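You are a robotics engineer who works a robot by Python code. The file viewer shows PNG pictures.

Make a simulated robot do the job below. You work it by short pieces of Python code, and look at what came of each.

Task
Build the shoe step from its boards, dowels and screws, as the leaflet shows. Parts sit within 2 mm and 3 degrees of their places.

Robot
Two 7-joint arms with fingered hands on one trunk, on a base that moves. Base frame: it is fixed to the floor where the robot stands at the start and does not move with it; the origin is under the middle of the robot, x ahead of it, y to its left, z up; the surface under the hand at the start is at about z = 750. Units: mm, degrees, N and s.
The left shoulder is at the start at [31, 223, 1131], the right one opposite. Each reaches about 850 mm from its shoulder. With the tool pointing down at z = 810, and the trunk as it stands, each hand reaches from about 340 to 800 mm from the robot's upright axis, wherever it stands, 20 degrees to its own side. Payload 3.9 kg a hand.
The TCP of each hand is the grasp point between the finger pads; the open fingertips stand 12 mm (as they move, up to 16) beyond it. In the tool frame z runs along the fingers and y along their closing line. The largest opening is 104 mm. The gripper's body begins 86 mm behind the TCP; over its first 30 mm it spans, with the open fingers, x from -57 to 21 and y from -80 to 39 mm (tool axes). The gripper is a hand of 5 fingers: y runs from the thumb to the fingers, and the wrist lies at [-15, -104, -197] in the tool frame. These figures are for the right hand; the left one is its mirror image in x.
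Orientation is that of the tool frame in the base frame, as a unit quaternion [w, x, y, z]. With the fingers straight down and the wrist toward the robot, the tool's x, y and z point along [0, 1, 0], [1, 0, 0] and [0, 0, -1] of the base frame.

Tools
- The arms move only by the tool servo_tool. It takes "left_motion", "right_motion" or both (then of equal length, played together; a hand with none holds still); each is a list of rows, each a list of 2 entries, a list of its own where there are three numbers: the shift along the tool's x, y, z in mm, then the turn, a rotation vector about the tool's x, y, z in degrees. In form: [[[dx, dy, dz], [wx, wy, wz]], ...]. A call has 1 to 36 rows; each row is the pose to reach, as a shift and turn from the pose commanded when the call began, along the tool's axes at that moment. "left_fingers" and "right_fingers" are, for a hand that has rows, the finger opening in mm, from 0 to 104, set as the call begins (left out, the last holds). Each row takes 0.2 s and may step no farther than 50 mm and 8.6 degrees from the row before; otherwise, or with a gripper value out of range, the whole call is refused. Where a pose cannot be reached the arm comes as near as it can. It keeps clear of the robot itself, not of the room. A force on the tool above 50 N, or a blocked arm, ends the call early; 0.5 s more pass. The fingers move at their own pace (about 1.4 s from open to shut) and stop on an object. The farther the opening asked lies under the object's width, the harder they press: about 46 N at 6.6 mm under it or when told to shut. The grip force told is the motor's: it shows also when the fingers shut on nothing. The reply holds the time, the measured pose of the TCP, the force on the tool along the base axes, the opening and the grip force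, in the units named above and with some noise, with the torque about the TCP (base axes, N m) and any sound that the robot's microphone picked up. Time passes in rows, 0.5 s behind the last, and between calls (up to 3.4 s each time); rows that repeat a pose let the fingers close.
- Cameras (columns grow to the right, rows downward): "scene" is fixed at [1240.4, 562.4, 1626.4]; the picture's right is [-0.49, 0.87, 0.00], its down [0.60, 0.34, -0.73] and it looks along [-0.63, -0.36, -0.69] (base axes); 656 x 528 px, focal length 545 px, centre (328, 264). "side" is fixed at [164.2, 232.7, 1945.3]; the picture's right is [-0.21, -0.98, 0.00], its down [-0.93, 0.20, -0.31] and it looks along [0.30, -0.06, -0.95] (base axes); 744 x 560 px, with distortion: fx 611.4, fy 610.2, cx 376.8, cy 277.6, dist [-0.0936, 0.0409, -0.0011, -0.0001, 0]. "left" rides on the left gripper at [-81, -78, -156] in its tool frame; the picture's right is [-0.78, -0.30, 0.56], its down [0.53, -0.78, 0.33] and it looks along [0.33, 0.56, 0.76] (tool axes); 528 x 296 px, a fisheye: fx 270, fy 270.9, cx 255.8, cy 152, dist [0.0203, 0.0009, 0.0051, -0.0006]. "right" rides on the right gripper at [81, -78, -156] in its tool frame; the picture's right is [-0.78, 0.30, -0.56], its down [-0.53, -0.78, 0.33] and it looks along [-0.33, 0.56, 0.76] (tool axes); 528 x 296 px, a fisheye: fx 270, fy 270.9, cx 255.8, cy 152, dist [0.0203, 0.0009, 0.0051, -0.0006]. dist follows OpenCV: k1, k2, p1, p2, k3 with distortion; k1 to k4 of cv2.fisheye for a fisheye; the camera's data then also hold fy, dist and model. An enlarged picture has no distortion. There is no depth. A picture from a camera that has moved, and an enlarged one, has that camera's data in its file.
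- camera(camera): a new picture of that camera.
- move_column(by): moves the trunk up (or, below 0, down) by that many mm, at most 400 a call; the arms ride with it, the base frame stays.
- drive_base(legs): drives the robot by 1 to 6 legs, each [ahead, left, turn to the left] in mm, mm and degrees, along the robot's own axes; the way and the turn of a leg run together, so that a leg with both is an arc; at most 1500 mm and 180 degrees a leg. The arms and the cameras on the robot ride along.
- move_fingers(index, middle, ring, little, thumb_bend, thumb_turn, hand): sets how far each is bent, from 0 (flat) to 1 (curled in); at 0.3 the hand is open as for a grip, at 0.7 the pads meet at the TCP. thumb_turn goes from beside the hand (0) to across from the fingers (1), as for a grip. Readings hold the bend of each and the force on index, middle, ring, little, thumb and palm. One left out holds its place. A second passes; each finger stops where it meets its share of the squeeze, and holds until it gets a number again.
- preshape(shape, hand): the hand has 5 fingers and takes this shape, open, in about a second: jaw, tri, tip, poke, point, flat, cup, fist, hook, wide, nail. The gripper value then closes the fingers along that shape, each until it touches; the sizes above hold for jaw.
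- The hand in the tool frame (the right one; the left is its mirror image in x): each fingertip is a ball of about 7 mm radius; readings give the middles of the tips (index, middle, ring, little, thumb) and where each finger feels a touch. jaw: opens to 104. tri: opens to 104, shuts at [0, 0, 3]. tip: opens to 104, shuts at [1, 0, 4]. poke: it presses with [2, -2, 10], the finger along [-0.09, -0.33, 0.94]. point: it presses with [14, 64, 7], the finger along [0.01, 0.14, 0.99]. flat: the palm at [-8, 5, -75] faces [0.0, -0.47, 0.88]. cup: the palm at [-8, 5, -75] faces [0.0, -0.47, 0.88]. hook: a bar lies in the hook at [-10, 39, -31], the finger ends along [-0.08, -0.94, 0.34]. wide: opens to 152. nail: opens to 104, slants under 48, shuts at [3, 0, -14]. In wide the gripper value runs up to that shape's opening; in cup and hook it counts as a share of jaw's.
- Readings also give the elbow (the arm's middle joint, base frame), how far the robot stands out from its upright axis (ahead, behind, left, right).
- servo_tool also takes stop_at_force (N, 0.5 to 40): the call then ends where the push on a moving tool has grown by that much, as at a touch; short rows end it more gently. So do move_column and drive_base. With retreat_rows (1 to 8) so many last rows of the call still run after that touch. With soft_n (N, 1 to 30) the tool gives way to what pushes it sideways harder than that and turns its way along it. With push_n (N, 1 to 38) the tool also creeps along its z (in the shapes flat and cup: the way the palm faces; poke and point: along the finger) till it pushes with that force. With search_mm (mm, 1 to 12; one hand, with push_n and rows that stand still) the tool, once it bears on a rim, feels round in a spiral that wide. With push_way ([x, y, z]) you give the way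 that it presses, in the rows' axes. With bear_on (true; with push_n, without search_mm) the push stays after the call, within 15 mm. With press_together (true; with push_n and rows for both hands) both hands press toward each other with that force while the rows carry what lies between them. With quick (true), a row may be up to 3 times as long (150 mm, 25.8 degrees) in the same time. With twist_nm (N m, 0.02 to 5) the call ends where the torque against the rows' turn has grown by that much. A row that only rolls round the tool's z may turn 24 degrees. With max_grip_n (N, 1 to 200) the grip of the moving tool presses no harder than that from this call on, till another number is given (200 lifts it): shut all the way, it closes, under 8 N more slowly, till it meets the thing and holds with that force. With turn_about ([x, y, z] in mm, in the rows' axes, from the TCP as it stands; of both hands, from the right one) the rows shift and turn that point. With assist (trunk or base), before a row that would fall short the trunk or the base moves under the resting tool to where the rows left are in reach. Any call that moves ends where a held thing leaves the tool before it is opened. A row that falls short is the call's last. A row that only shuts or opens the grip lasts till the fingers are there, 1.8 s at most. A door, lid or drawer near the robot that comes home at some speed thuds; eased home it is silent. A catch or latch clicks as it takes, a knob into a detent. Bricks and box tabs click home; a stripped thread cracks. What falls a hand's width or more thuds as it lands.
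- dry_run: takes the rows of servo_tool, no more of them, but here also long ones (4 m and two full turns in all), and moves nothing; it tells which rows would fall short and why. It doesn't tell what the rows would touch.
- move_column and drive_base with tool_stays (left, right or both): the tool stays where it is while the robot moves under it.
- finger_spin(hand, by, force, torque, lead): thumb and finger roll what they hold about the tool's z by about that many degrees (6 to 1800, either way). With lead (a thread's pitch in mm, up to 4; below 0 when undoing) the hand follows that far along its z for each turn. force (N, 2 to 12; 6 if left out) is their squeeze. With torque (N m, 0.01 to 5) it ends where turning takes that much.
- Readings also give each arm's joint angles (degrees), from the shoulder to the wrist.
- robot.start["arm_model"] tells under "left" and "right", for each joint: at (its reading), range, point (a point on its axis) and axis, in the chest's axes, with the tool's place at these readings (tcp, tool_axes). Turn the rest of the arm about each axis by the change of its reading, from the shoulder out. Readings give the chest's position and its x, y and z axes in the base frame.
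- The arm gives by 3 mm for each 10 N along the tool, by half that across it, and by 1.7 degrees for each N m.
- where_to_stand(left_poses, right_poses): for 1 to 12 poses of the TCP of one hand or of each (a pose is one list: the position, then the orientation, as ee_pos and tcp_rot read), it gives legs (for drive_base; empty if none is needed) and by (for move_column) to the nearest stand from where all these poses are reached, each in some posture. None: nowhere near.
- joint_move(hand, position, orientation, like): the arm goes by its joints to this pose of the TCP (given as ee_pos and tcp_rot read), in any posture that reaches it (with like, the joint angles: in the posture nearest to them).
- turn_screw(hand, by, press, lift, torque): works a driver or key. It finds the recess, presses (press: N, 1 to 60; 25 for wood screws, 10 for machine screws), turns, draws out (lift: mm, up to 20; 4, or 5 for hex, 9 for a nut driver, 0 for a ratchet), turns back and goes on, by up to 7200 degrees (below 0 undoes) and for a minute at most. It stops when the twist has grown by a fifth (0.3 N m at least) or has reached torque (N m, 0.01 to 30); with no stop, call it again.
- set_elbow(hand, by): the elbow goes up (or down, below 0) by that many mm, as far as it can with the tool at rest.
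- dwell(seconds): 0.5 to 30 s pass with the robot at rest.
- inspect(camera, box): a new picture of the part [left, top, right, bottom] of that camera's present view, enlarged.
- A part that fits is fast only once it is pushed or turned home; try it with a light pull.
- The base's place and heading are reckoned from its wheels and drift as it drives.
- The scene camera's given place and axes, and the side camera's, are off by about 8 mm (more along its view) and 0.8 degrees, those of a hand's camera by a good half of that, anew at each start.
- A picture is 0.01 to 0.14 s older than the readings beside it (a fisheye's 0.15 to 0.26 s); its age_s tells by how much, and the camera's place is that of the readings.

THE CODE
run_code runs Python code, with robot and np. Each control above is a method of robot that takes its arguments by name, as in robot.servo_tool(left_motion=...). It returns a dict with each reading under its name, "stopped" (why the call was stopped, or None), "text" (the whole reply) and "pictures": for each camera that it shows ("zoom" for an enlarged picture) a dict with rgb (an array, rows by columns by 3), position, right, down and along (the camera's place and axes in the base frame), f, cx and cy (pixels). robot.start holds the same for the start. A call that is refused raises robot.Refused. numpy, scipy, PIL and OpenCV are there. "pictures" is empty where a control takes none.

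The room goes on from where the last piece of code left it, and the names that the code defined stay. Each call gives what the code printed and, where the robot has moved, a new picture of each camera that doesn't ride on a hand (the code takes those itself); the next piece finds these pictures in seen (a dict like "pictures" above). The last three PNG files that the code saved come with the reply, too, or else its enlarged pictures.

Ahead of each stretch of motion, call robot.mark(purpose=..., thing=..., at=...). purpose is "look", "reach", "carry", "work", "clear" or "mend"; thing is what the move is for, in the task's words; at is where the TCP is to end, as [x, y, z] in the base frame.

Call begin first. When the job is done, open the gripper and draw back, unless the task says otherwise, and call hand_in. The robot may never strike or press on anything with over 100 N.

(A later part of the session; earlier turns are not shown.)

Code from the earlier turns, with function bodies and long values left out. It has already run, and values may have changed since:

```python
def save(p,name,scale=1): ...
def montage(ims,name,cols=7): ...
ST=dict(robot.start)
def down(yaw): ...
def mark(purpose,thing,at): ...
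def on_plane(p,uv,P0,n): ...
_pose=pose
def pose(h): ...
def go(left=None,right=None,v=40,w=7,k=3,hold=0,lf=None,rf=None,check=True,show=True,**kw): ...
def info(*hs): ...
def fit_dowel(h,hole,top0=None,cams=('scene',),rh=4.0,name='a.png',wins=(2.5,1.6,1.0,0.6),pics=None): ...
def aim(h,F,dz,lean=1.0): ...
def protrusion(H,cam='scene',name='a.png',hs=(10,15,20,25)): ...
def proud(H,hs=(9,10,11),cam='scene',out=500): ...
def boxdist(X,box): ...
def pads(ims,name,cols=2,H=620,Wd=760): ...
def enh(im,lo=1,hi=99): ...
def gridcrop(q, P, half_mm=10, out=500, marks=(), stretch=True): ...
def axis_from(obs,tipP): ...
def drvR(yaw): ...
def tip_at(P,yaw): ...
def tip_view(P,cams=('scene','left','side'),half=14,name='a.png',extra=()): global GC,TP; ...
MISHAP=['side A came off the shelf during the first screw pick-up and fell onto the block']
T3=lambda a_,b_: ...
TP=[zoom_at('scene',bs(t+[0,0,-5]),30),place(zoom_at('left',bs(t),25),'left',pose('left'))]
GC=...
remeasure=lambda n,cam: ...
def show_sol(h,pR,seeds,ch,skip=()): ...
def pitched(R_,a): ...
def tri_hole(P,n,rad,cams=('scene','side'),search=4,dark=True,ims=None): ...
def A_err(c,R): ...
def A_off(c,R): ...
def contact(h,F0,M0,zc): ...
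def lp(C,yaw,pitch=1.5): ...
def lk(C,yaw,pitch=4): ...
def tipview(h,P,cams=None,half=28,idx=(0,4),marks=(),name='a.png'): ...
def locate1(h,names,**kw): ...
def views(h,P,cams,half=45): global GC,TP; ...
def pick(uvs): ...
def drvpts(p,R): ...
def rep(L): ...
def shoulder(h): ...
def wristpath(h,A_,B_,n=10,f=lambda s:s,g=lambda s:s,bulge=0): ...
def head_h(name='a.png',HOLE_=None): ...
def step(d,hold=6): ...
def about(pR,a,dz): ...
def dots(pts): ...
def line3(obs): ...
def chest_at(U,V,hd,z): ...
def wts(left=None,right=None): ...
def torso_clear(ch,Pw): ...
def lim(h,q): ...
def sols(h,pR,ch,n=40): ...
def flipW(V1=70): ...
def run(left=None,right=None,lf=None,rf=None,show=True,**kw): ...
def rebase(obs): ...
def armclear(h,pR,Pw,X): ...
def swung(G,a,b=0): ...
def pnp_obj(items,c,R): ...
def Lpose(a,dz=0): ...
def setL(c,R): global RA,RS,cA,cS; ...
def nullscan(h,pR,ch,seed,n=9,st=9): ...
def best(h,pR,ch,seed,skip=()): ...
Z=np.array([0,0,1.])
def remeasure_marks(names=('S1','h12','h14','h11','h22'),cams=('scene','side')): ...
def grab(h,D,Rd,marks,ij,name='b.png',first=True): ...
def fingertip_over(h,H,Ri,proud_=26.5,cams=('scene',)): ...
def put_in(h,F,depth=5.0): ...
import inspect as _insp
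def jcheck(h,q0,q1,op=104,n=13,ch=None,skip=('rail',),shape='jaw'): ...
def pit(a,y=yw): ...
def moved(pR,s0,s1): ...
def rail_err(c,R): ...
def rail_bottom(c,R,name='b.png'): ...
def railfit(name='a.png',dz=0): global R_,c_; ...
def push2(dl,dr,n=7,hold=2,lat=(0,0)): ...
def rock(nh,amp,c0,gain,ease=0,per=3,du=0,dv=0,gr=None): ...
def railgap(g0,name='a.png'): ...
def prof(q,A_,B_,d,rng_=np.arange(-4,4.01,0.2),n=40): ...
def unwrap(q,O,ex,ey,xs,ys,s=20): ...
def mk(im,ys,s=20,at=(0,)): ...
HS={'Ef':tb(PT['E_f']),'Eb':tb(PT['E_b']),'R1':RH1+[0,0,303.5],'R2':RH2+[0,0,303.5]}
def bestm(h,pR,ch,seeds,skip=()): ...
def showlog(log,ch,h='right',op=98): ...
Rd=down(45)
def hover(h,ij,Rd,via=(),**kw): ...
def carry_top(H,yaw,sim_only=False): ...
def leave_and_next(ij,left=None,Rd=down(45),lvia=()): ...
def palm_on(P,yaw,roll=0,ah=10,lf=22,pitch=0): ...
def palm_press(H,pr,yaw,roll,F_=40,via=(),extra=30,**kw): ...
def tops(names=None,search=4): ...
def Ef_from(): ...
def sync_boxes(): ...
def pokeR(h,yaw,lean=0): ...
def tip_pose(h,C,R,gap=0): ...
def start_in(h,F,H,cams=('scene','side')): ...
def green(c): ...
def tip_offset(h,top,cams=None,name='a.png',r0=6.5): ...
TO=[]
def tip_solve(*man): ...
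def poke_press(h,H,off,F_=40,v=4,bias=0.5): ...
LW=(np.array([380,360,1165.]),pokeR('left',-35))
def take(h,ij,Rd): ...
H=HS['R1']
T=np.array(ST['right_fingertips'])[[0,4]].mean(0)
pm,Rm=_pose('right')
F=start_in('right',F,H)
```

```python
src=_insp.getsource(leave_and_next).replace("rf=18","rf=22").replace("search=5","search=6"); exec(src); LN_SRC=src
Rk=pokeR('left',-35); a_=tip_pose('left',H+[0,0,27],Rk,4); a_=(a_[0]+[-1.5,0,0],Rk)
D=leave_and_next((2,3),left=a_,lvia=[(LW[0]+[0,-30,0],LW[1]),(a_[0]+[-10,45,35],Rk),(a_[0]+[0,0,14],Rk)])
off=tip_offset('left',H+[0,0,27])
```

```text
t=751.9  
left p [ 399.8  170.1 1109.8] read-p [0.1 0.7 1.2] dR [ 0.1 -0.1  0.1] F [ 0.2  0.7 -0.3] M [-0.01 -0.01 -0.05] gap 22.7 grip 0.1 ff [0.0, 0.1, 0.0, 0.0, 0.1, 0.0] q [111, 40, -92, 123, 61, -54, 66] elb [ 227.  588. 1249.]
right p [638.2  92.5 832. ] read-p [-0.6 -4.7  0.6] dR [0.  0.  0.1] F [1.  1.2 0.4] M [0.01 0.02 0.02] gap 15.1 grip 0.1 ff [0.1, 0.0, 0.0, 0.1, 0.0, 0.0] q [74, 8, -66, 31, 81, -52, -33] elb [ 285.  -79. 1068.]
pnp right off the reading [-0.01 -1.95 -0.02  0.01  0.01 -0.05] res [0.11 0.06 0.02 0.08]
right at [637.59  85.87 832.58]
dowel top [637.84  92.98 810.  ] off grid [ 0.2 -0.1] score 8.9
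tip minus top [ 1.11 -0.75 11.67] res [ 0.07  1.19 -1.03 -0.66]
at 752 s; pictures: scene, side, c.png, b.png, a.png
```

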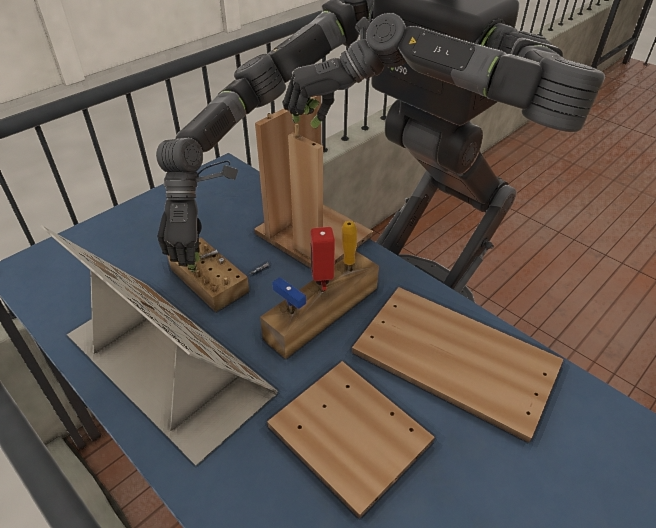

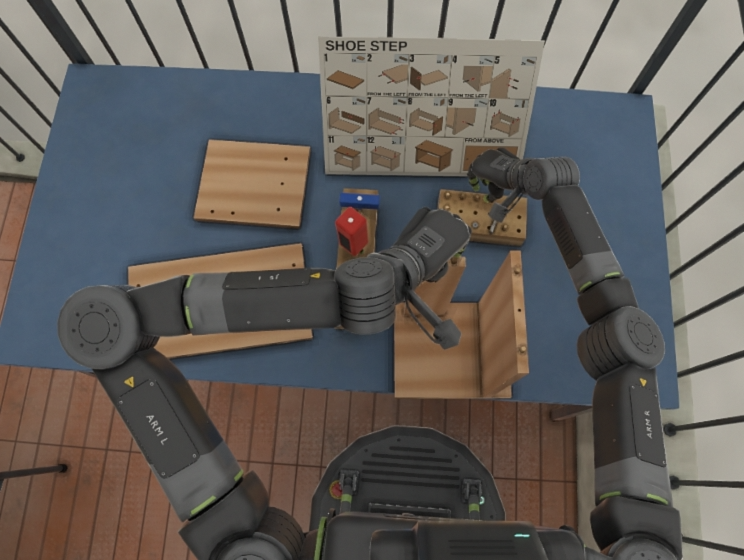

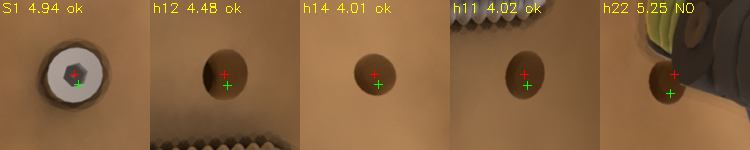

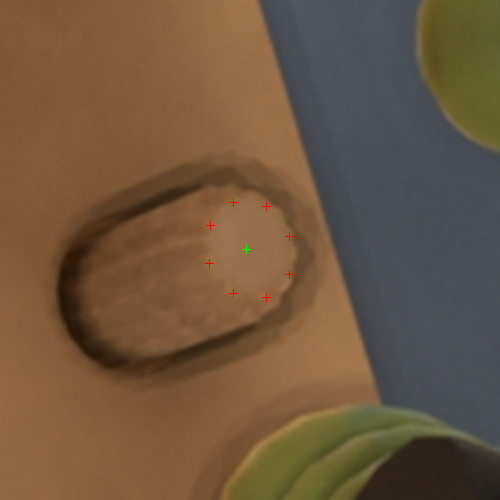

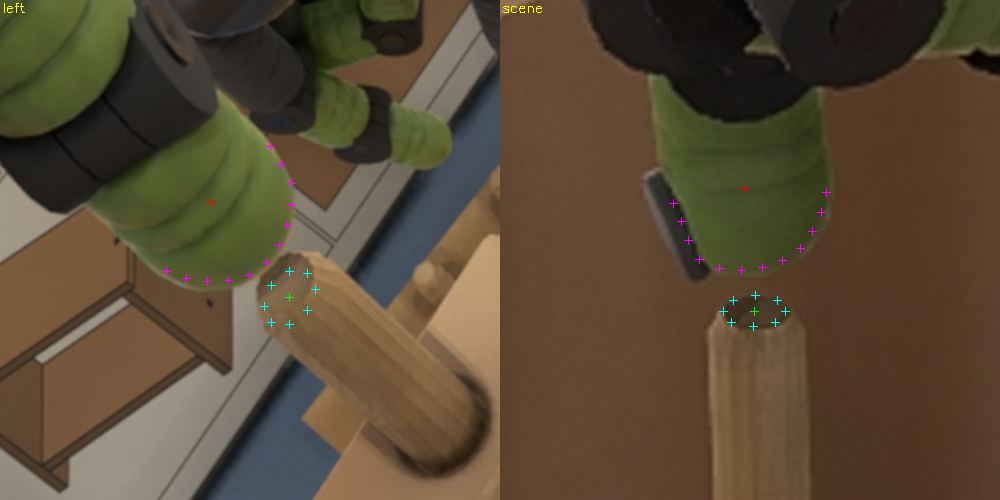

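```python
TO[0][1]=TO[0][3]+(np.array([209,208])-249.5)*TO[0][4]
off=tip_solve((287,282),(756,312))
poke_press('left',H,off)
```

```text
tip minus top [ 0.76 -0.14 11.28] res [ 0.01  0.18 -0.16 -0.1 ]
t=755.4 STOPPED: stopped in row 15 (left hand): the force on the tool changed by as much as was asked; the commanded pose now lies on the row's line, as far along as the tool got {'stopped in row 15 (left hand)': "the force on the tool changed by as much as was asked; the commanded pose now lies on the row's line, as far along as the tool got"}
left p [ 400.9  172.  1087.2] read-p [0. 0. 0.] dR [0. 0. 0.] F [-0.1  0.4  4.6] M [-0.   -0.02  0.  ] gap 23.1 grip 2.3 ff [4.9, 0.0, 0.0, 0.0, 0.0, 0.0] q [105, 41, -92, 125, 52, -53, 69] elb [ 232.  594. 1224.]
above seated -1.6 [-1.7, 1.0, 4.0] [[-1.7, -0.2, 7.6], None, None, None, None]
at 755 s; pictures: scene, side, a.png
```

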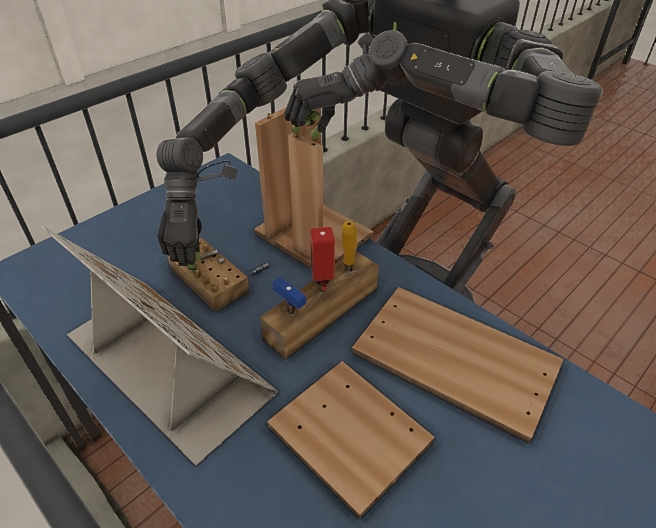

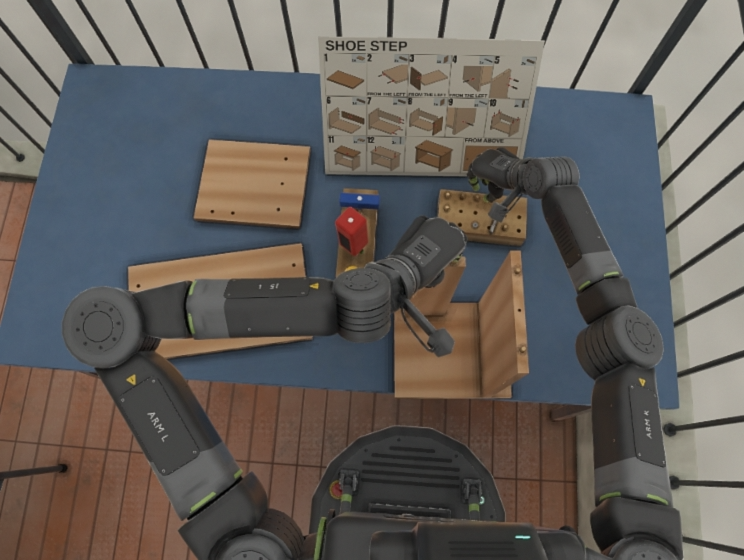

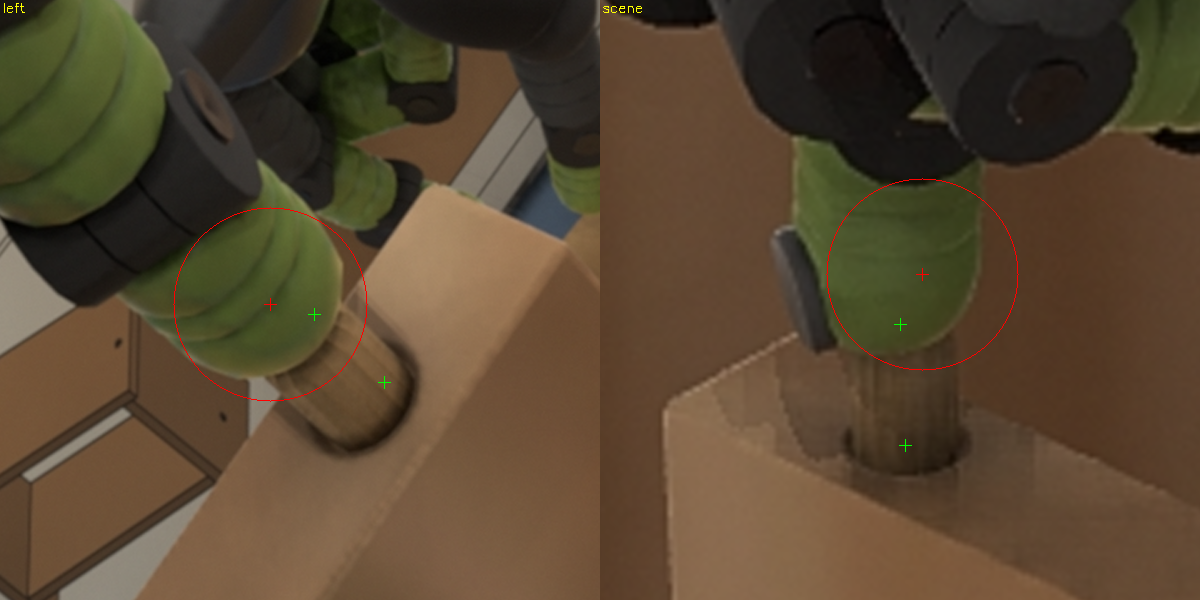

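```python
p,R=pose('left'); LW=(np.array([385,385,1165.]),pokeR('left',-35)); mark('clear','dowel',LW[0])
go(left=[(p+[0,0,35],R),(p+[-10,60,70],R),LW],v=42)
tops(['R2']); im0=proud(H,hs=(9,10,11))
p,R=take('right',(2,3),Rd); save(im0,'c.png')
```

```text
t=758.3  
left p [ 385.  385. 1165.] read-p [ 1.7 -3.4 -2.5] dR [ 0.6  0.  -0.1] F [-0.6 -0.2 -0.4] M [-0.01 -0.01 -0.02] gap 23.1 grip 0.1 ff [0.0, 0.1, 0.0, 0.0, 0.1, 0.0] q [116, 75, -86, 121, 98, -54, 19] elb [  73.  703. 1211.]
R2 [ 399.52  210.92 1069.41] [0.07, 0.07] [-0.04 -0.04 -0.04]
pnp right off the reading [-0.11 -3.27  0.72  0.    0.02 -0.05] res [0.1  0.07 0.08 0.1 ]
right at [637.26  86.78 831.92]
dowel top [637.74  92.88 810.  ] off grid [ 0.1 -0.2] score 7.9
pnp right off the reading [ 0.77 -3.52  0.48  0.01  0.01 -0.03] res [0.04 0.12 0.08]
right at [637.89  91.24 809.98]
dowel top [637.74  93.18 810.  ] off grid [0.  0.3] score 0.9
dowel in hand axes [ 1.48  1.23 -0.02]
t=761.3  {'left_mean force': [0.13, -0.01, 0.1], 'right_mean force': [-0.01, 0.02, 0.11], 'right_touch': [[0.6, 5.4, 3.8], None, None, None, [0.8, -2.4, 3.0]]}
right p [637.9  91.2 810. ] read-p [-0.8  3.2 -0.6] dR [-0.  -0.1 -0.1] F [0.8 1.1 0.1] M [-0.    0.01  0.01] gap 6.8 grip 5.5 ff [4.1, 0.0, 0.0, 0.0, 4.2, 0.1] q [72, 5, -64, 24, 82, -50, -38] elb [ 287.  -64. 1061.]
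[[0.8, 8.5, 3.9], [0.5, -8.7, 1.7]] [[0.6, 5.4, 3.8], None, None, None, [0.8, -2.4, 3.0]]
at 761 s; pictures: scene, side, a.png, b.png, c.png
```

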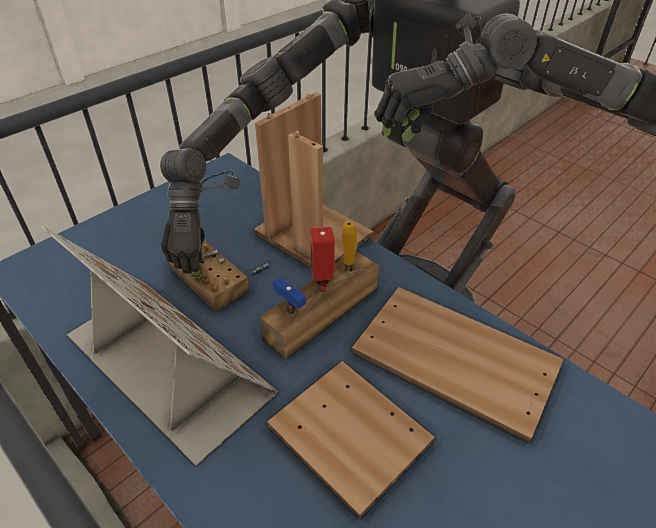

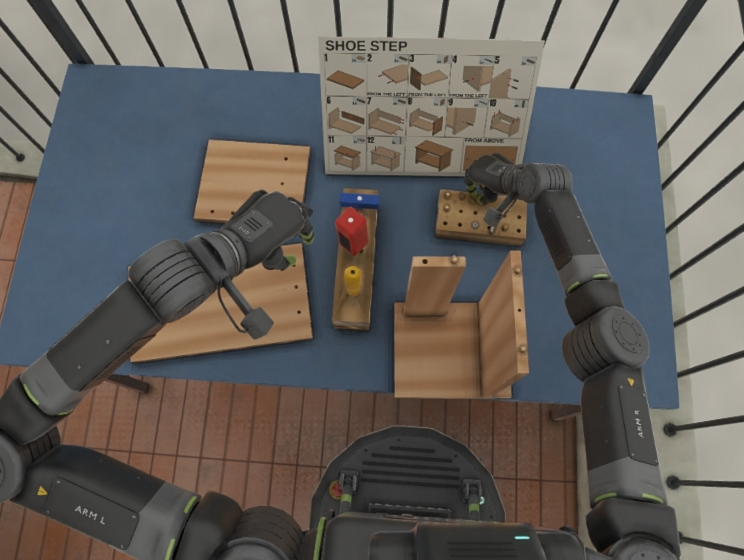

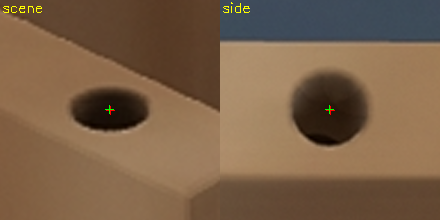

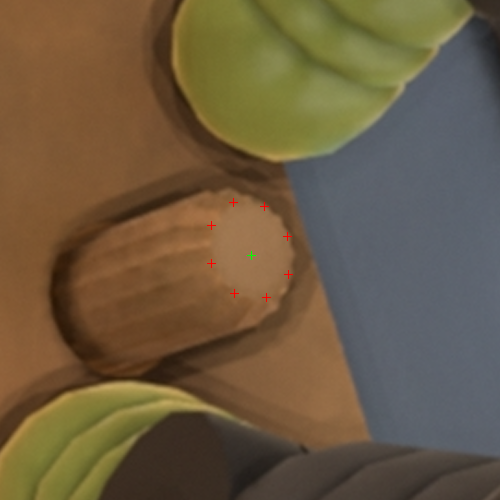

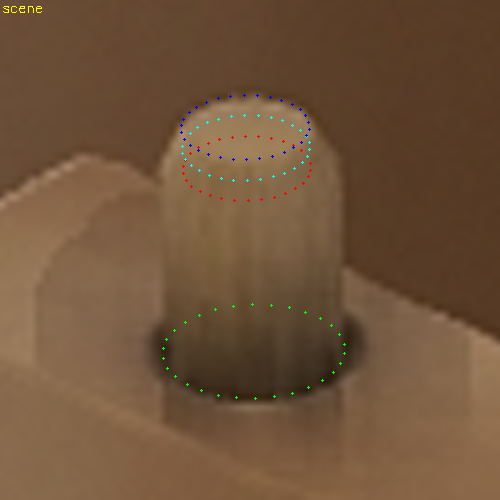

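```python
H=HS['R2']; carry_top(H,45)
T=np.array(ST['right_fingertips'])[[0,4]].mean(0); pm,Rm=_pose('right')
F=fit_dowel('right',H,top0=pm+Rm@[T[0]-1,T[1],-2],cams=('scene','side'))
```

```text
min clear (76, 'hand', 'rail') lim 27 err 0.0 torso 195
t=765.5  {'right_touch': [[1.4, 5.1, 3.9], None, None, None, [1.0, -3.0, 3.3]]}
right p [ 398.2  212.9 1106.5] read-p [0. 0. 0.] dR [0. 0. 0.] F [ 0.9 -0.  -0.5] M [ 0.02 -0.   -0.01] gap 7.6 grip 4.0 ff [4.1, 0.1, 0.0, 0.0, 4.1, 0.0] q [93, 20, -67, 103, 74, -83, 36] elb [ 288. -146. 1182.]
[[0.8, 8.5, 3.9], [0.8, -8.9, 2.1]] [[1.4, 5.1, 3.9], None, None, None, [1.0, -3.0, 3.3]]
dowel end to hole [ 1.69 -1.99 -8.33] lean [-1.5 -2.2] top in hand [ 1.3  0.6 -0.9] hand off [ 0.7 -0.2  0.3] hole [ 399.4  211.  1069.4] n [(43, 0), (31, 18), (18, 10)]
at 766 s; pictures: scene, side, a.png
```

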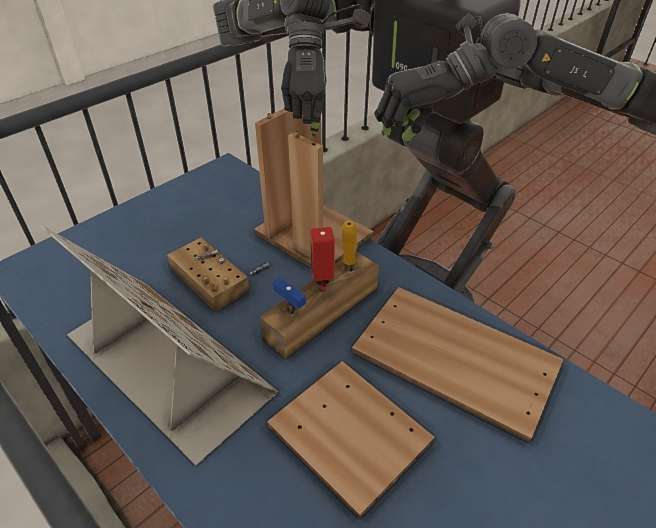

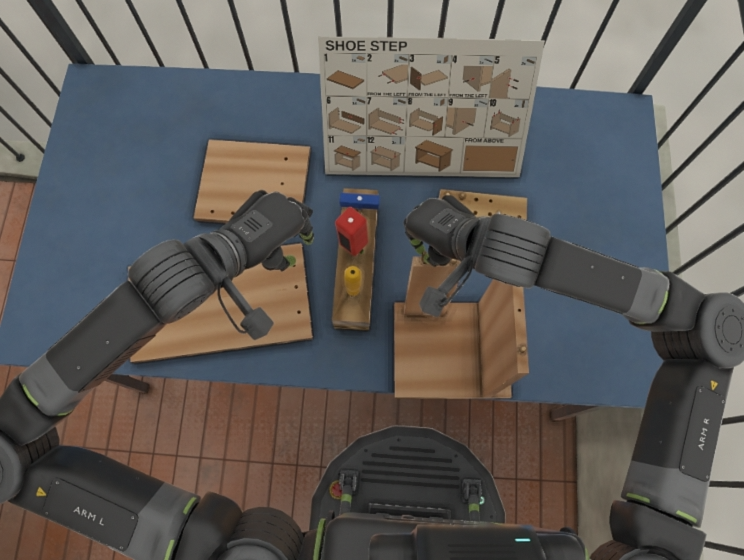

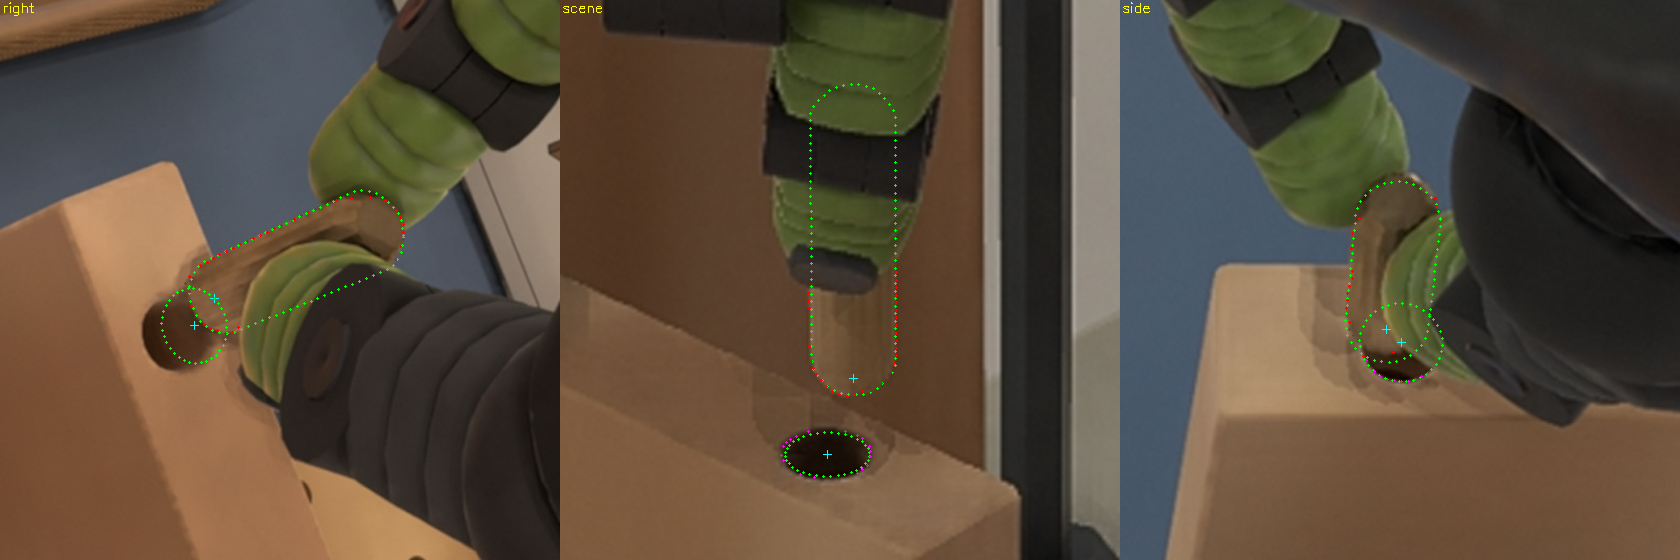

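```python
kwf=dict(cams=('scene','side'),rh=4.25,wins=(3.5,2.5,1.6,1.0,0.6))
F=fit_dowel('right',H,top0=pm+Rm@[T[0]-1,T[1],-2]+[2,-1,0],name='c.png',**kwf)
tin=_pose('right')[1].T@(F['top']-F['t']-_pose('right')[0])
go(right=[aim('right',F,2.5,lean=0.7)],v=5,k=1,hold=1,show=False)
F=fit_dowel('right',H,top0=_pose('right')[0]+_pose('right')[1]@tin+F['t'],**kwf)
```

```text
dowel end to hole [ 1.12 -2.68 -8.88] lean [1.6 0.3] top in hand [-0.8 -1.7  1.9] hand off [0.1 2.3 3.7] hole [ 399.6  211.  1069.4] n [(19, 1), (31, 23), (14, 11)]
dowel end to hole [-1.53 -1.97 -1.52] lean [ 0.4 -0.3] top in hand [ 1.8 -2.1 -1.6] hand off [ 3.   0.8 -0.2] hole [ 399.6  211.  1069.4] n [(34, 13), (32, 13), (19, 6)]
at 766 s; pictures: scene, side, c.png, a.png
```

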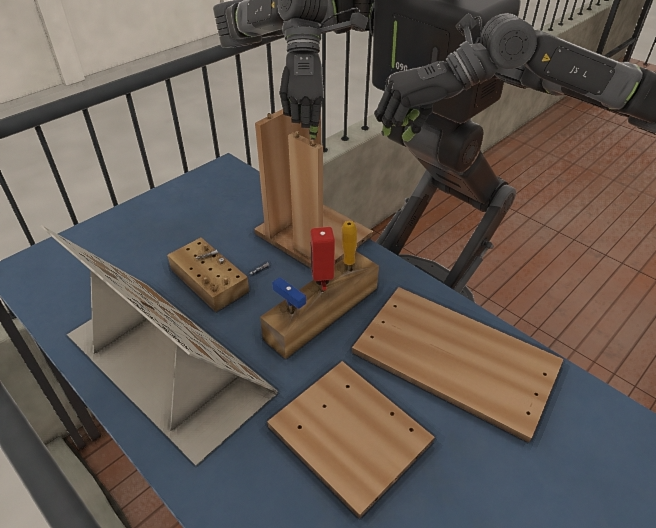

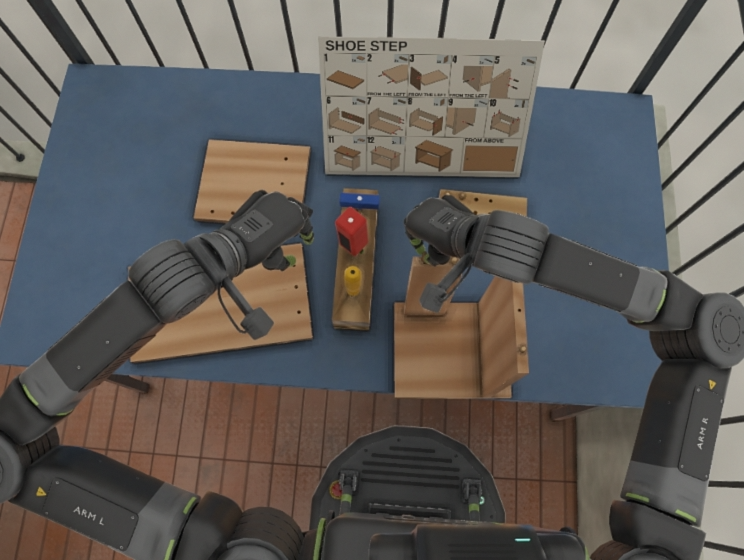

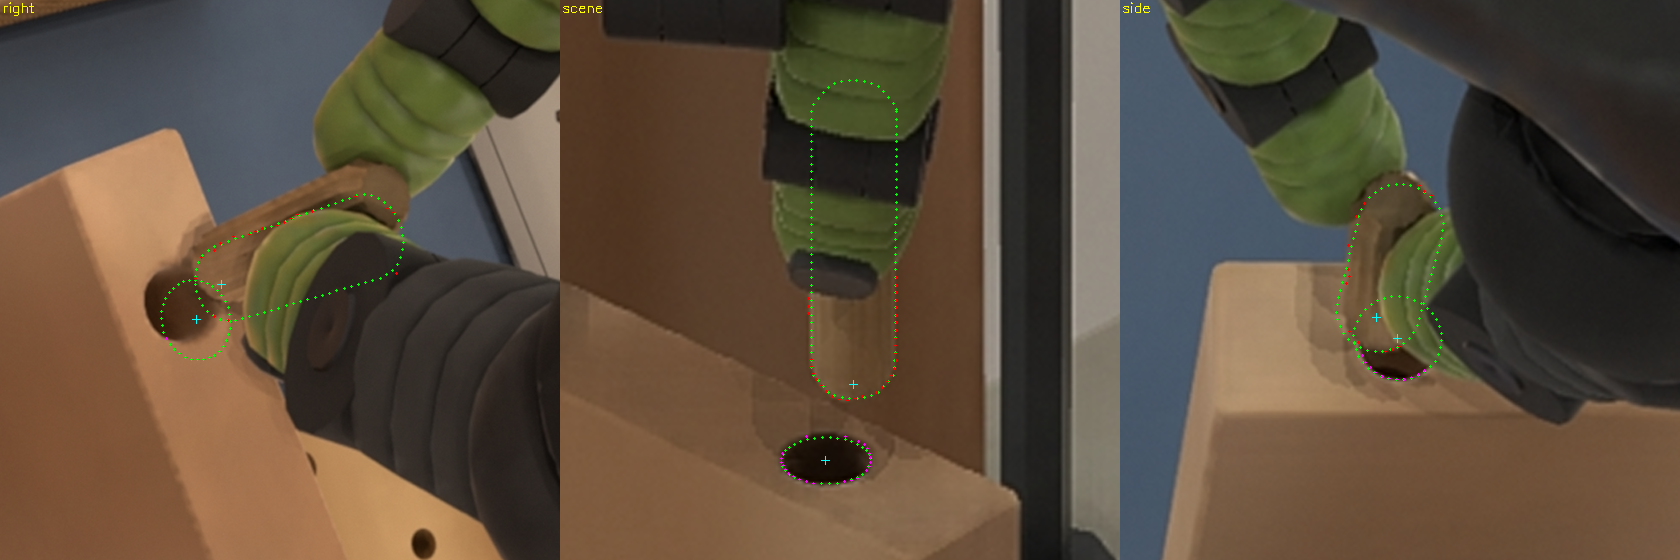

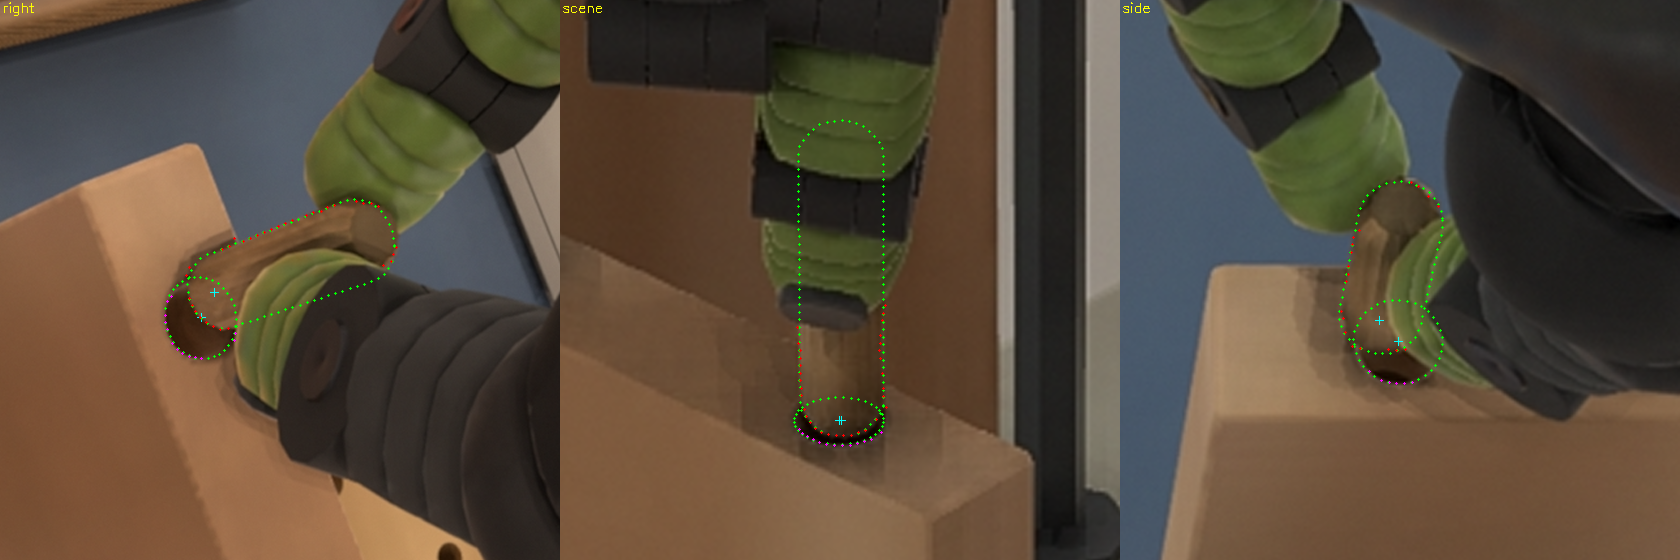

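```python
F['d'][:2]*=1.08
ins=put_in('right',F); info('right'); protrusion(H,name='b.png',hs=(20,25,27,30))
```

```text
went in by 3.5 [[0.8, 8.5, 3.9], [-0.4, -9.5, 3.4]] [[1.3, 3.8, 4.1], None, None, None, [1.1, -3.5, 3.9]] True
right p [ 398.6  211.1 1094.5] read-p [-0.  0.  0.] dR [0. 0. 0.] F [ 0.4 -0.9  0.4] M [-0.01 -0.   -0.01] gap 6.0 grip 4.4 ff [4.2, 0.1, 0.1, 0.0, 4.3, 0.0] q [92, 20, -67, 103, 74, -83, 36] elb [ 284. -146. 1176.]
at 768 s; pictures: scene, side, b.png
```

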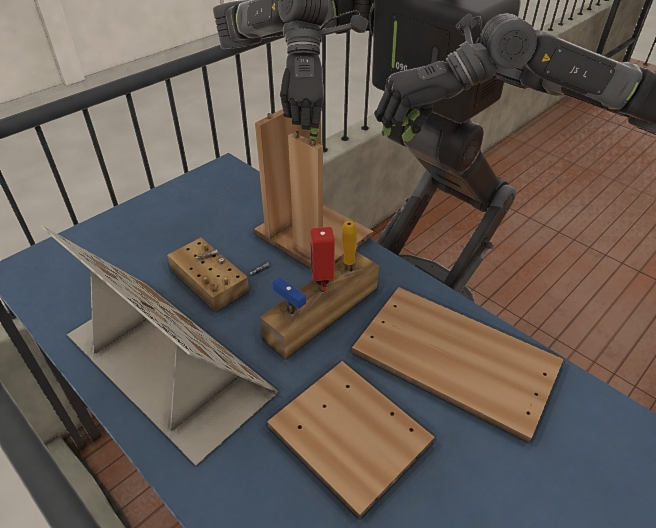

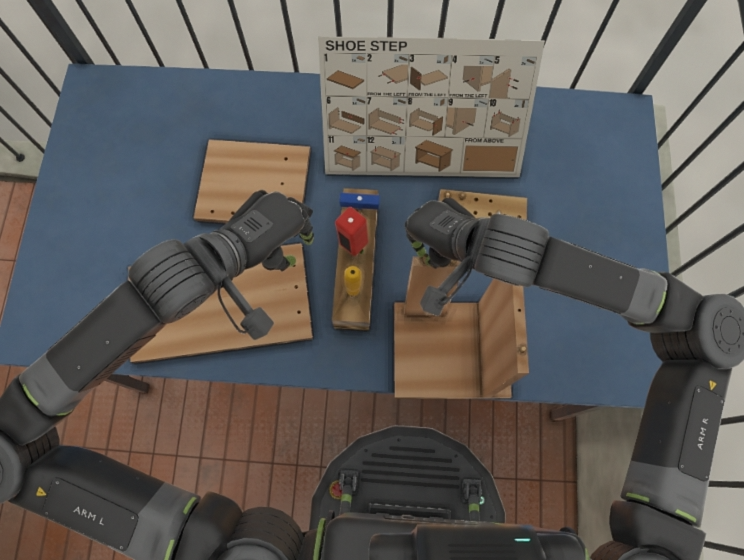

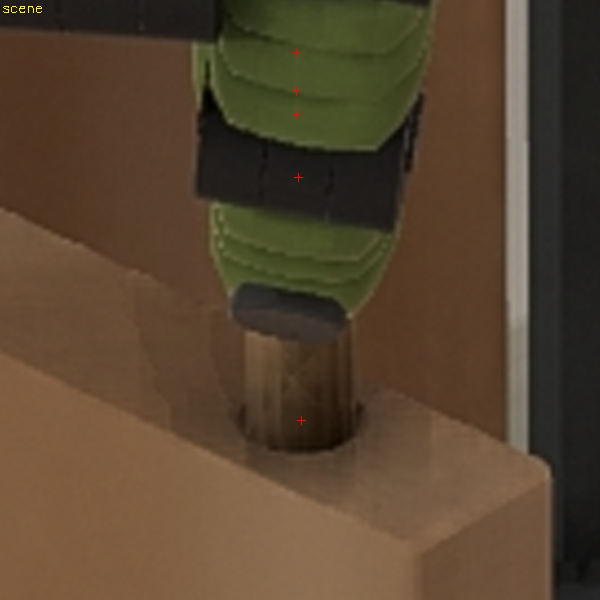

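```python
p,R=pose('right'); RW=(np.array([380,-40,1190.]),down(40)); mark('clear','dowel',RW[0])
run(right=[(p+[0,0,0.01],R),(p+[0,0,3],R),(p+[0,0,14],R),(p+[0,0,26],R)],rf=22,show=False)
Rk=pokeR('left',-35); a_=tip_pose('left',H+[0,0,27],Rk,4); a_=(a_[0]+[-1.5,0,0],Rk)
mark('reach','dowel',a_[0])
go(right=[(p+[0,-60,70],R),RW],left=[(LW[0]+[0,-25,0],LW[1]),(a_[0]+[-8,45,35],Rk),(a_[0]+[0,0,14],Rk),a_],v=36)
off=tip_offset('left',H+[0,0,27])
```

```text
t=774.1  
left p [ 397.4  213.9 1110.7] read-p [ 2.7 -0.3  0.7] dR [ 0.1 -0.2 -0. ] F [-0.9 -0.1  0. ] M [0.03 0.03 0.  ] gap 22.8 grip 0.0 ff [0.0, 0.0, 0.0, 0.1, 0.0, 0.0] q [109, 48, -91, 125, 64, -51, 58] elb [ 201.  624. 1238.]
right p [ 380.  -40. 1190.] read-p [-0.2 -1.2 -2.1] dR [0.1 0.1 0.2] F [ 1.   0.3 -0.5] M [-0.01 -0.01 -0.04] gap 22.5 grip 0.0 ff [0.1, 0.0, 0.0, 0.1, 0.0, 0.1] q [95, 54, -50, 108, 96, -93, 15] elb [ 171. -310. 1191.]
tip minus top [ 3.57 -0.83 12.35] res [ 0.    0.09 -0.08 -0.05]
at 774 s; pictures: scene, side, a.png
```

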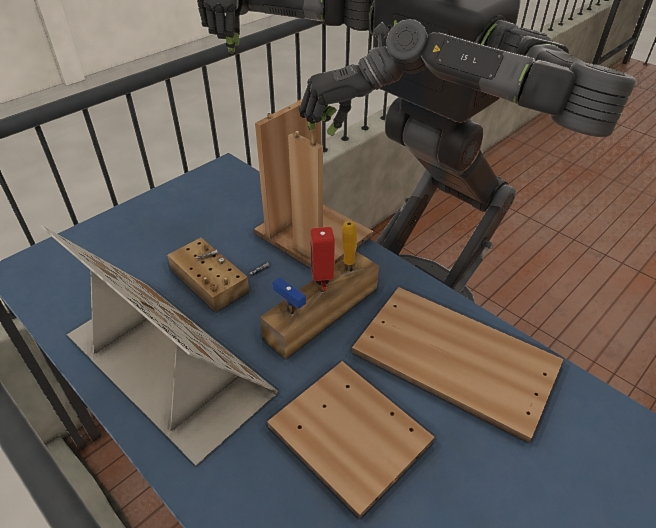

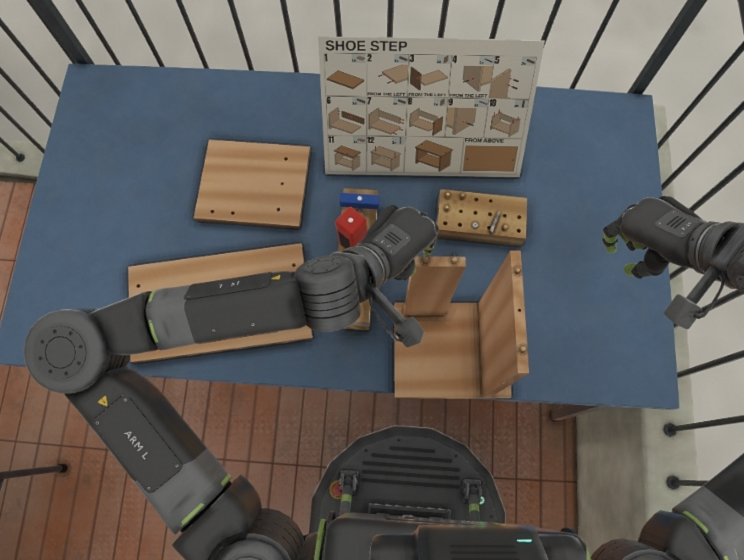

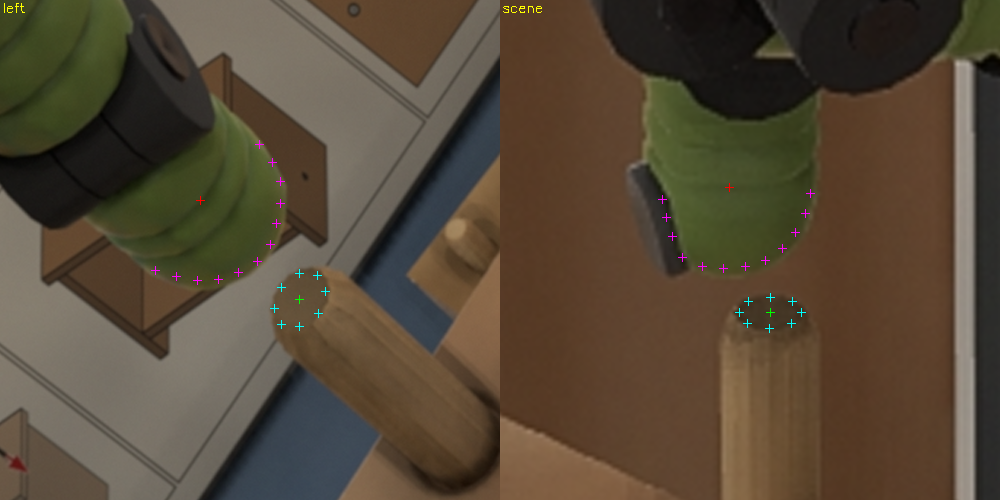

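```python
poke_press('left',H,off)
```

```text
t=777.8  
left p [ 390.4  214.6 1076.3] read-p [0. 0. 0.] dR [0. 0. 0.] F [-4.6  1.8 38. ] M [-0.45 -0.31 -0.01] gap 29.2 grip 19.7 ff [39.4, 0.0, 0.1, 0.0, 0.0, 0.0] q [104, 50, -93, 130, 53, -49, 64] elb [ 202.  632. 1217.]
above seated -13.4 [-0.6, 6.9, 4.5] [[-3.1, 11.4, 12.3], None, None, None, None]
at 778 s; pictures: scene, side, a.png
```

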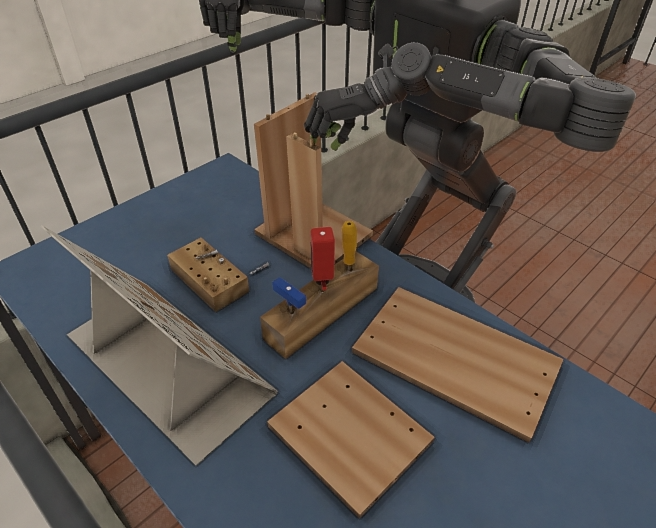

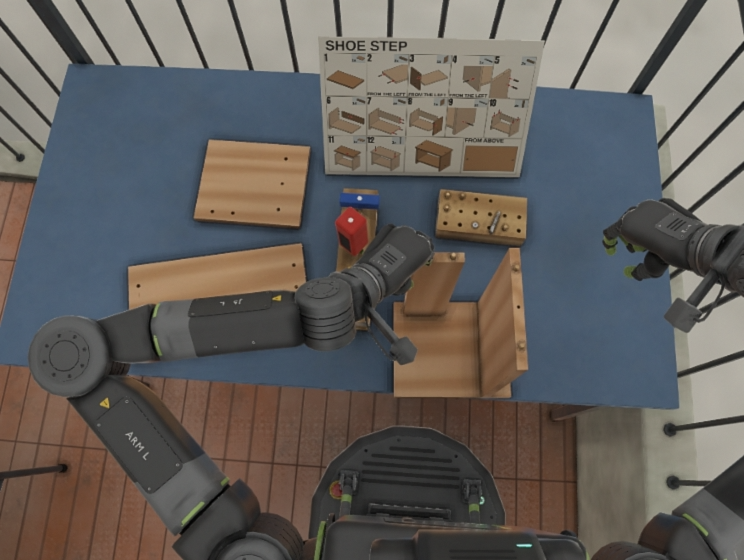

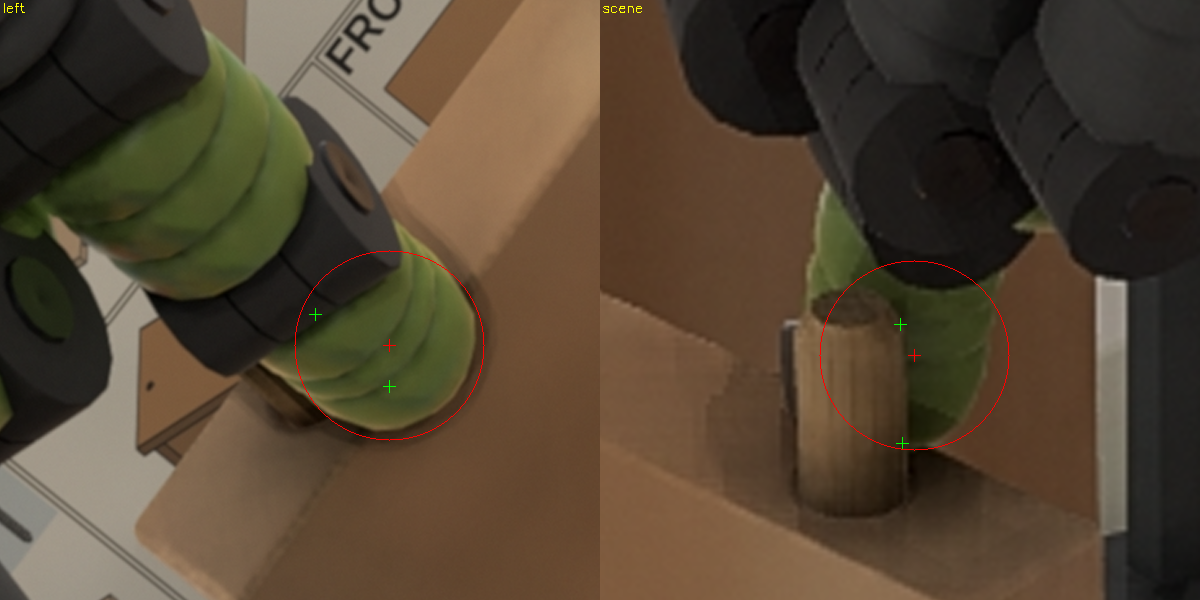

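```python
MISHAP.append('fingertip slid off a rail dowel and nudged the work ~7 mm (t=778)')
p,R=pose('left'); mark('mend','dowel',p+[0,0,30])
run(left=[(p+[0,0,-8+12],R),(p+[-1,0,18],R),(p+[-1,0,32],R),(p+[-1,0,46],R),(p+[2,0,52],R)])
print(ST['left_fingertips'][0])
views('left',H+[6,0,10],('scene','left'),half=25); montage([g[0] for g in GC],'a.png',2)
```

```text
t=780.0  
left p [ 398.1  212.3 1105. ] read-p [0. 0. 0.] dR [0. 0. 0.] F [ 0.4  0.  -0.5] M [0.04 0.   0.02] gap 32.8 grip 0.1 ff [0.0, 0.1, 0.0, 0.1, 0.0, 0.0] q [108, 48, -91, 126, 63, -52, 59] elb [ 203.  624. 1233.]
[-1.8, 4.9, 4.0]
at 780 s; pictures: scene, side, a.png
```

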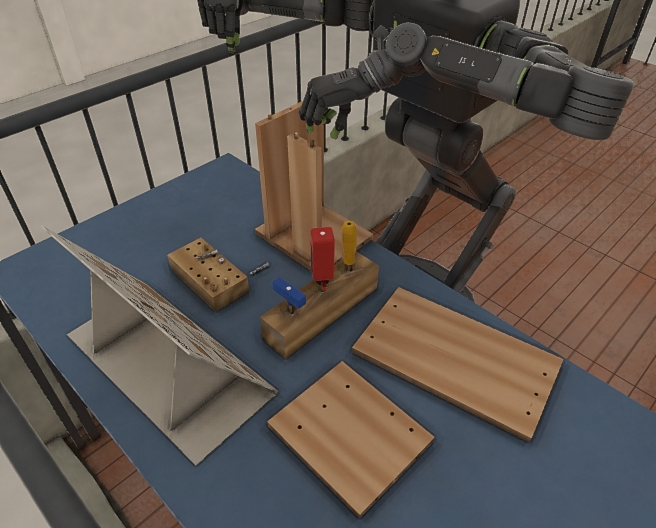

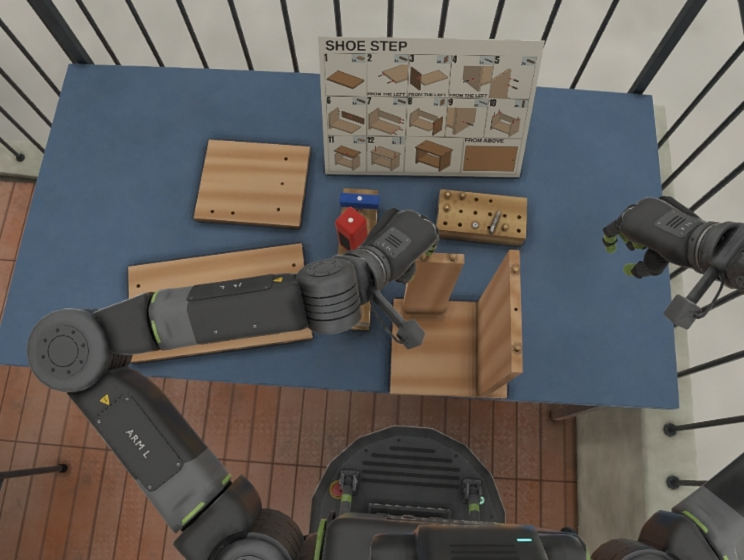

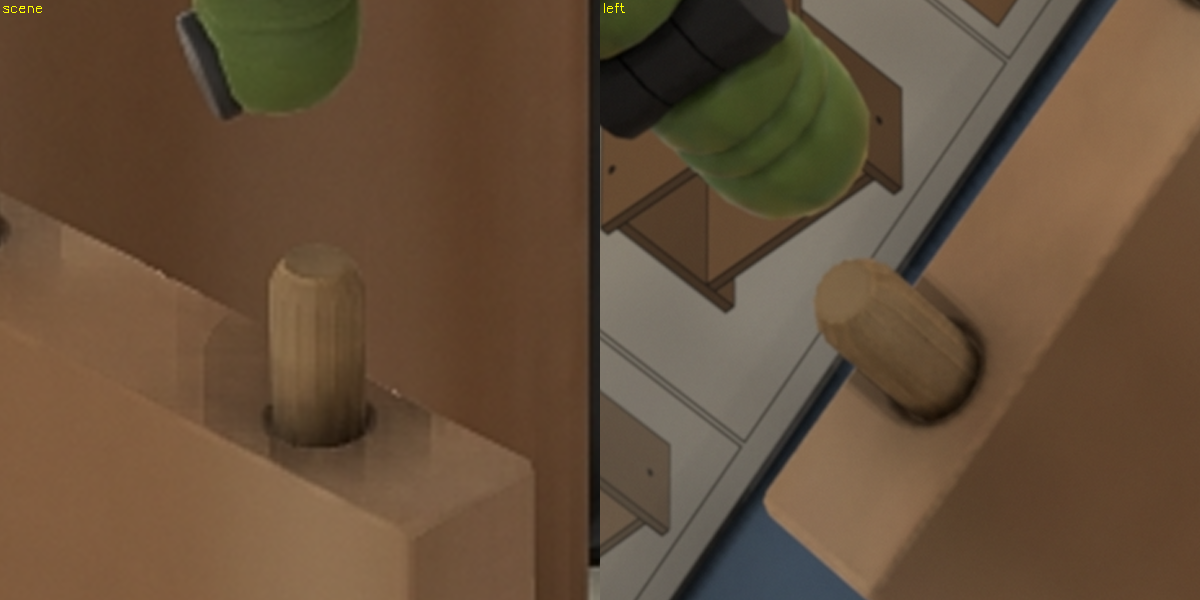

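```python
H=on_plane(TP[0],[GC[0][1]((319,422))],HS['R2'],Z)[0]; HS['R2']=H; top=pick([(316,263),(246,290)]); print(H)
off=tip_offset('left',np.r_[H[:2],top[2]],name='b.png')
p,R=pose('left'); go(left=[(p-off+[0,0,9.5],R)],v=6,k=1,hold=1)
off=tip_offset('left',np.r_[H[:2],top[2]])
```

```text
[ 406.2   213.39 1084.31] [0.25, 0.25]
[ 406.41  213.95 1069.45]
tip minus top [-1.97 -6.4  18.46] res [ 0.    0.15 -0.13 -0.09]
t=780.9  
left p [ 400.1  218.7 1096. ] read-p [ 1.6  0.7 -2.5] dR [-0.1  0.1 -0. ] F [-0.3  1.  -0.7] M [-0.02 -0.01 -0.03] gap 34.7 grip 0.1 ff [0.0, 0.0, 0.1, 0.1, 0.0, 0.0] q [109, 50, -93, 126, 62, -50, 59] elb [ 197.  630. 1231.]
tip minus top [ 0.29 -0.6   9.9 ] res [-0.01 -0.24  0.2   0.14]
at 781 s; pictures: scene, side, b.png, a.png
```

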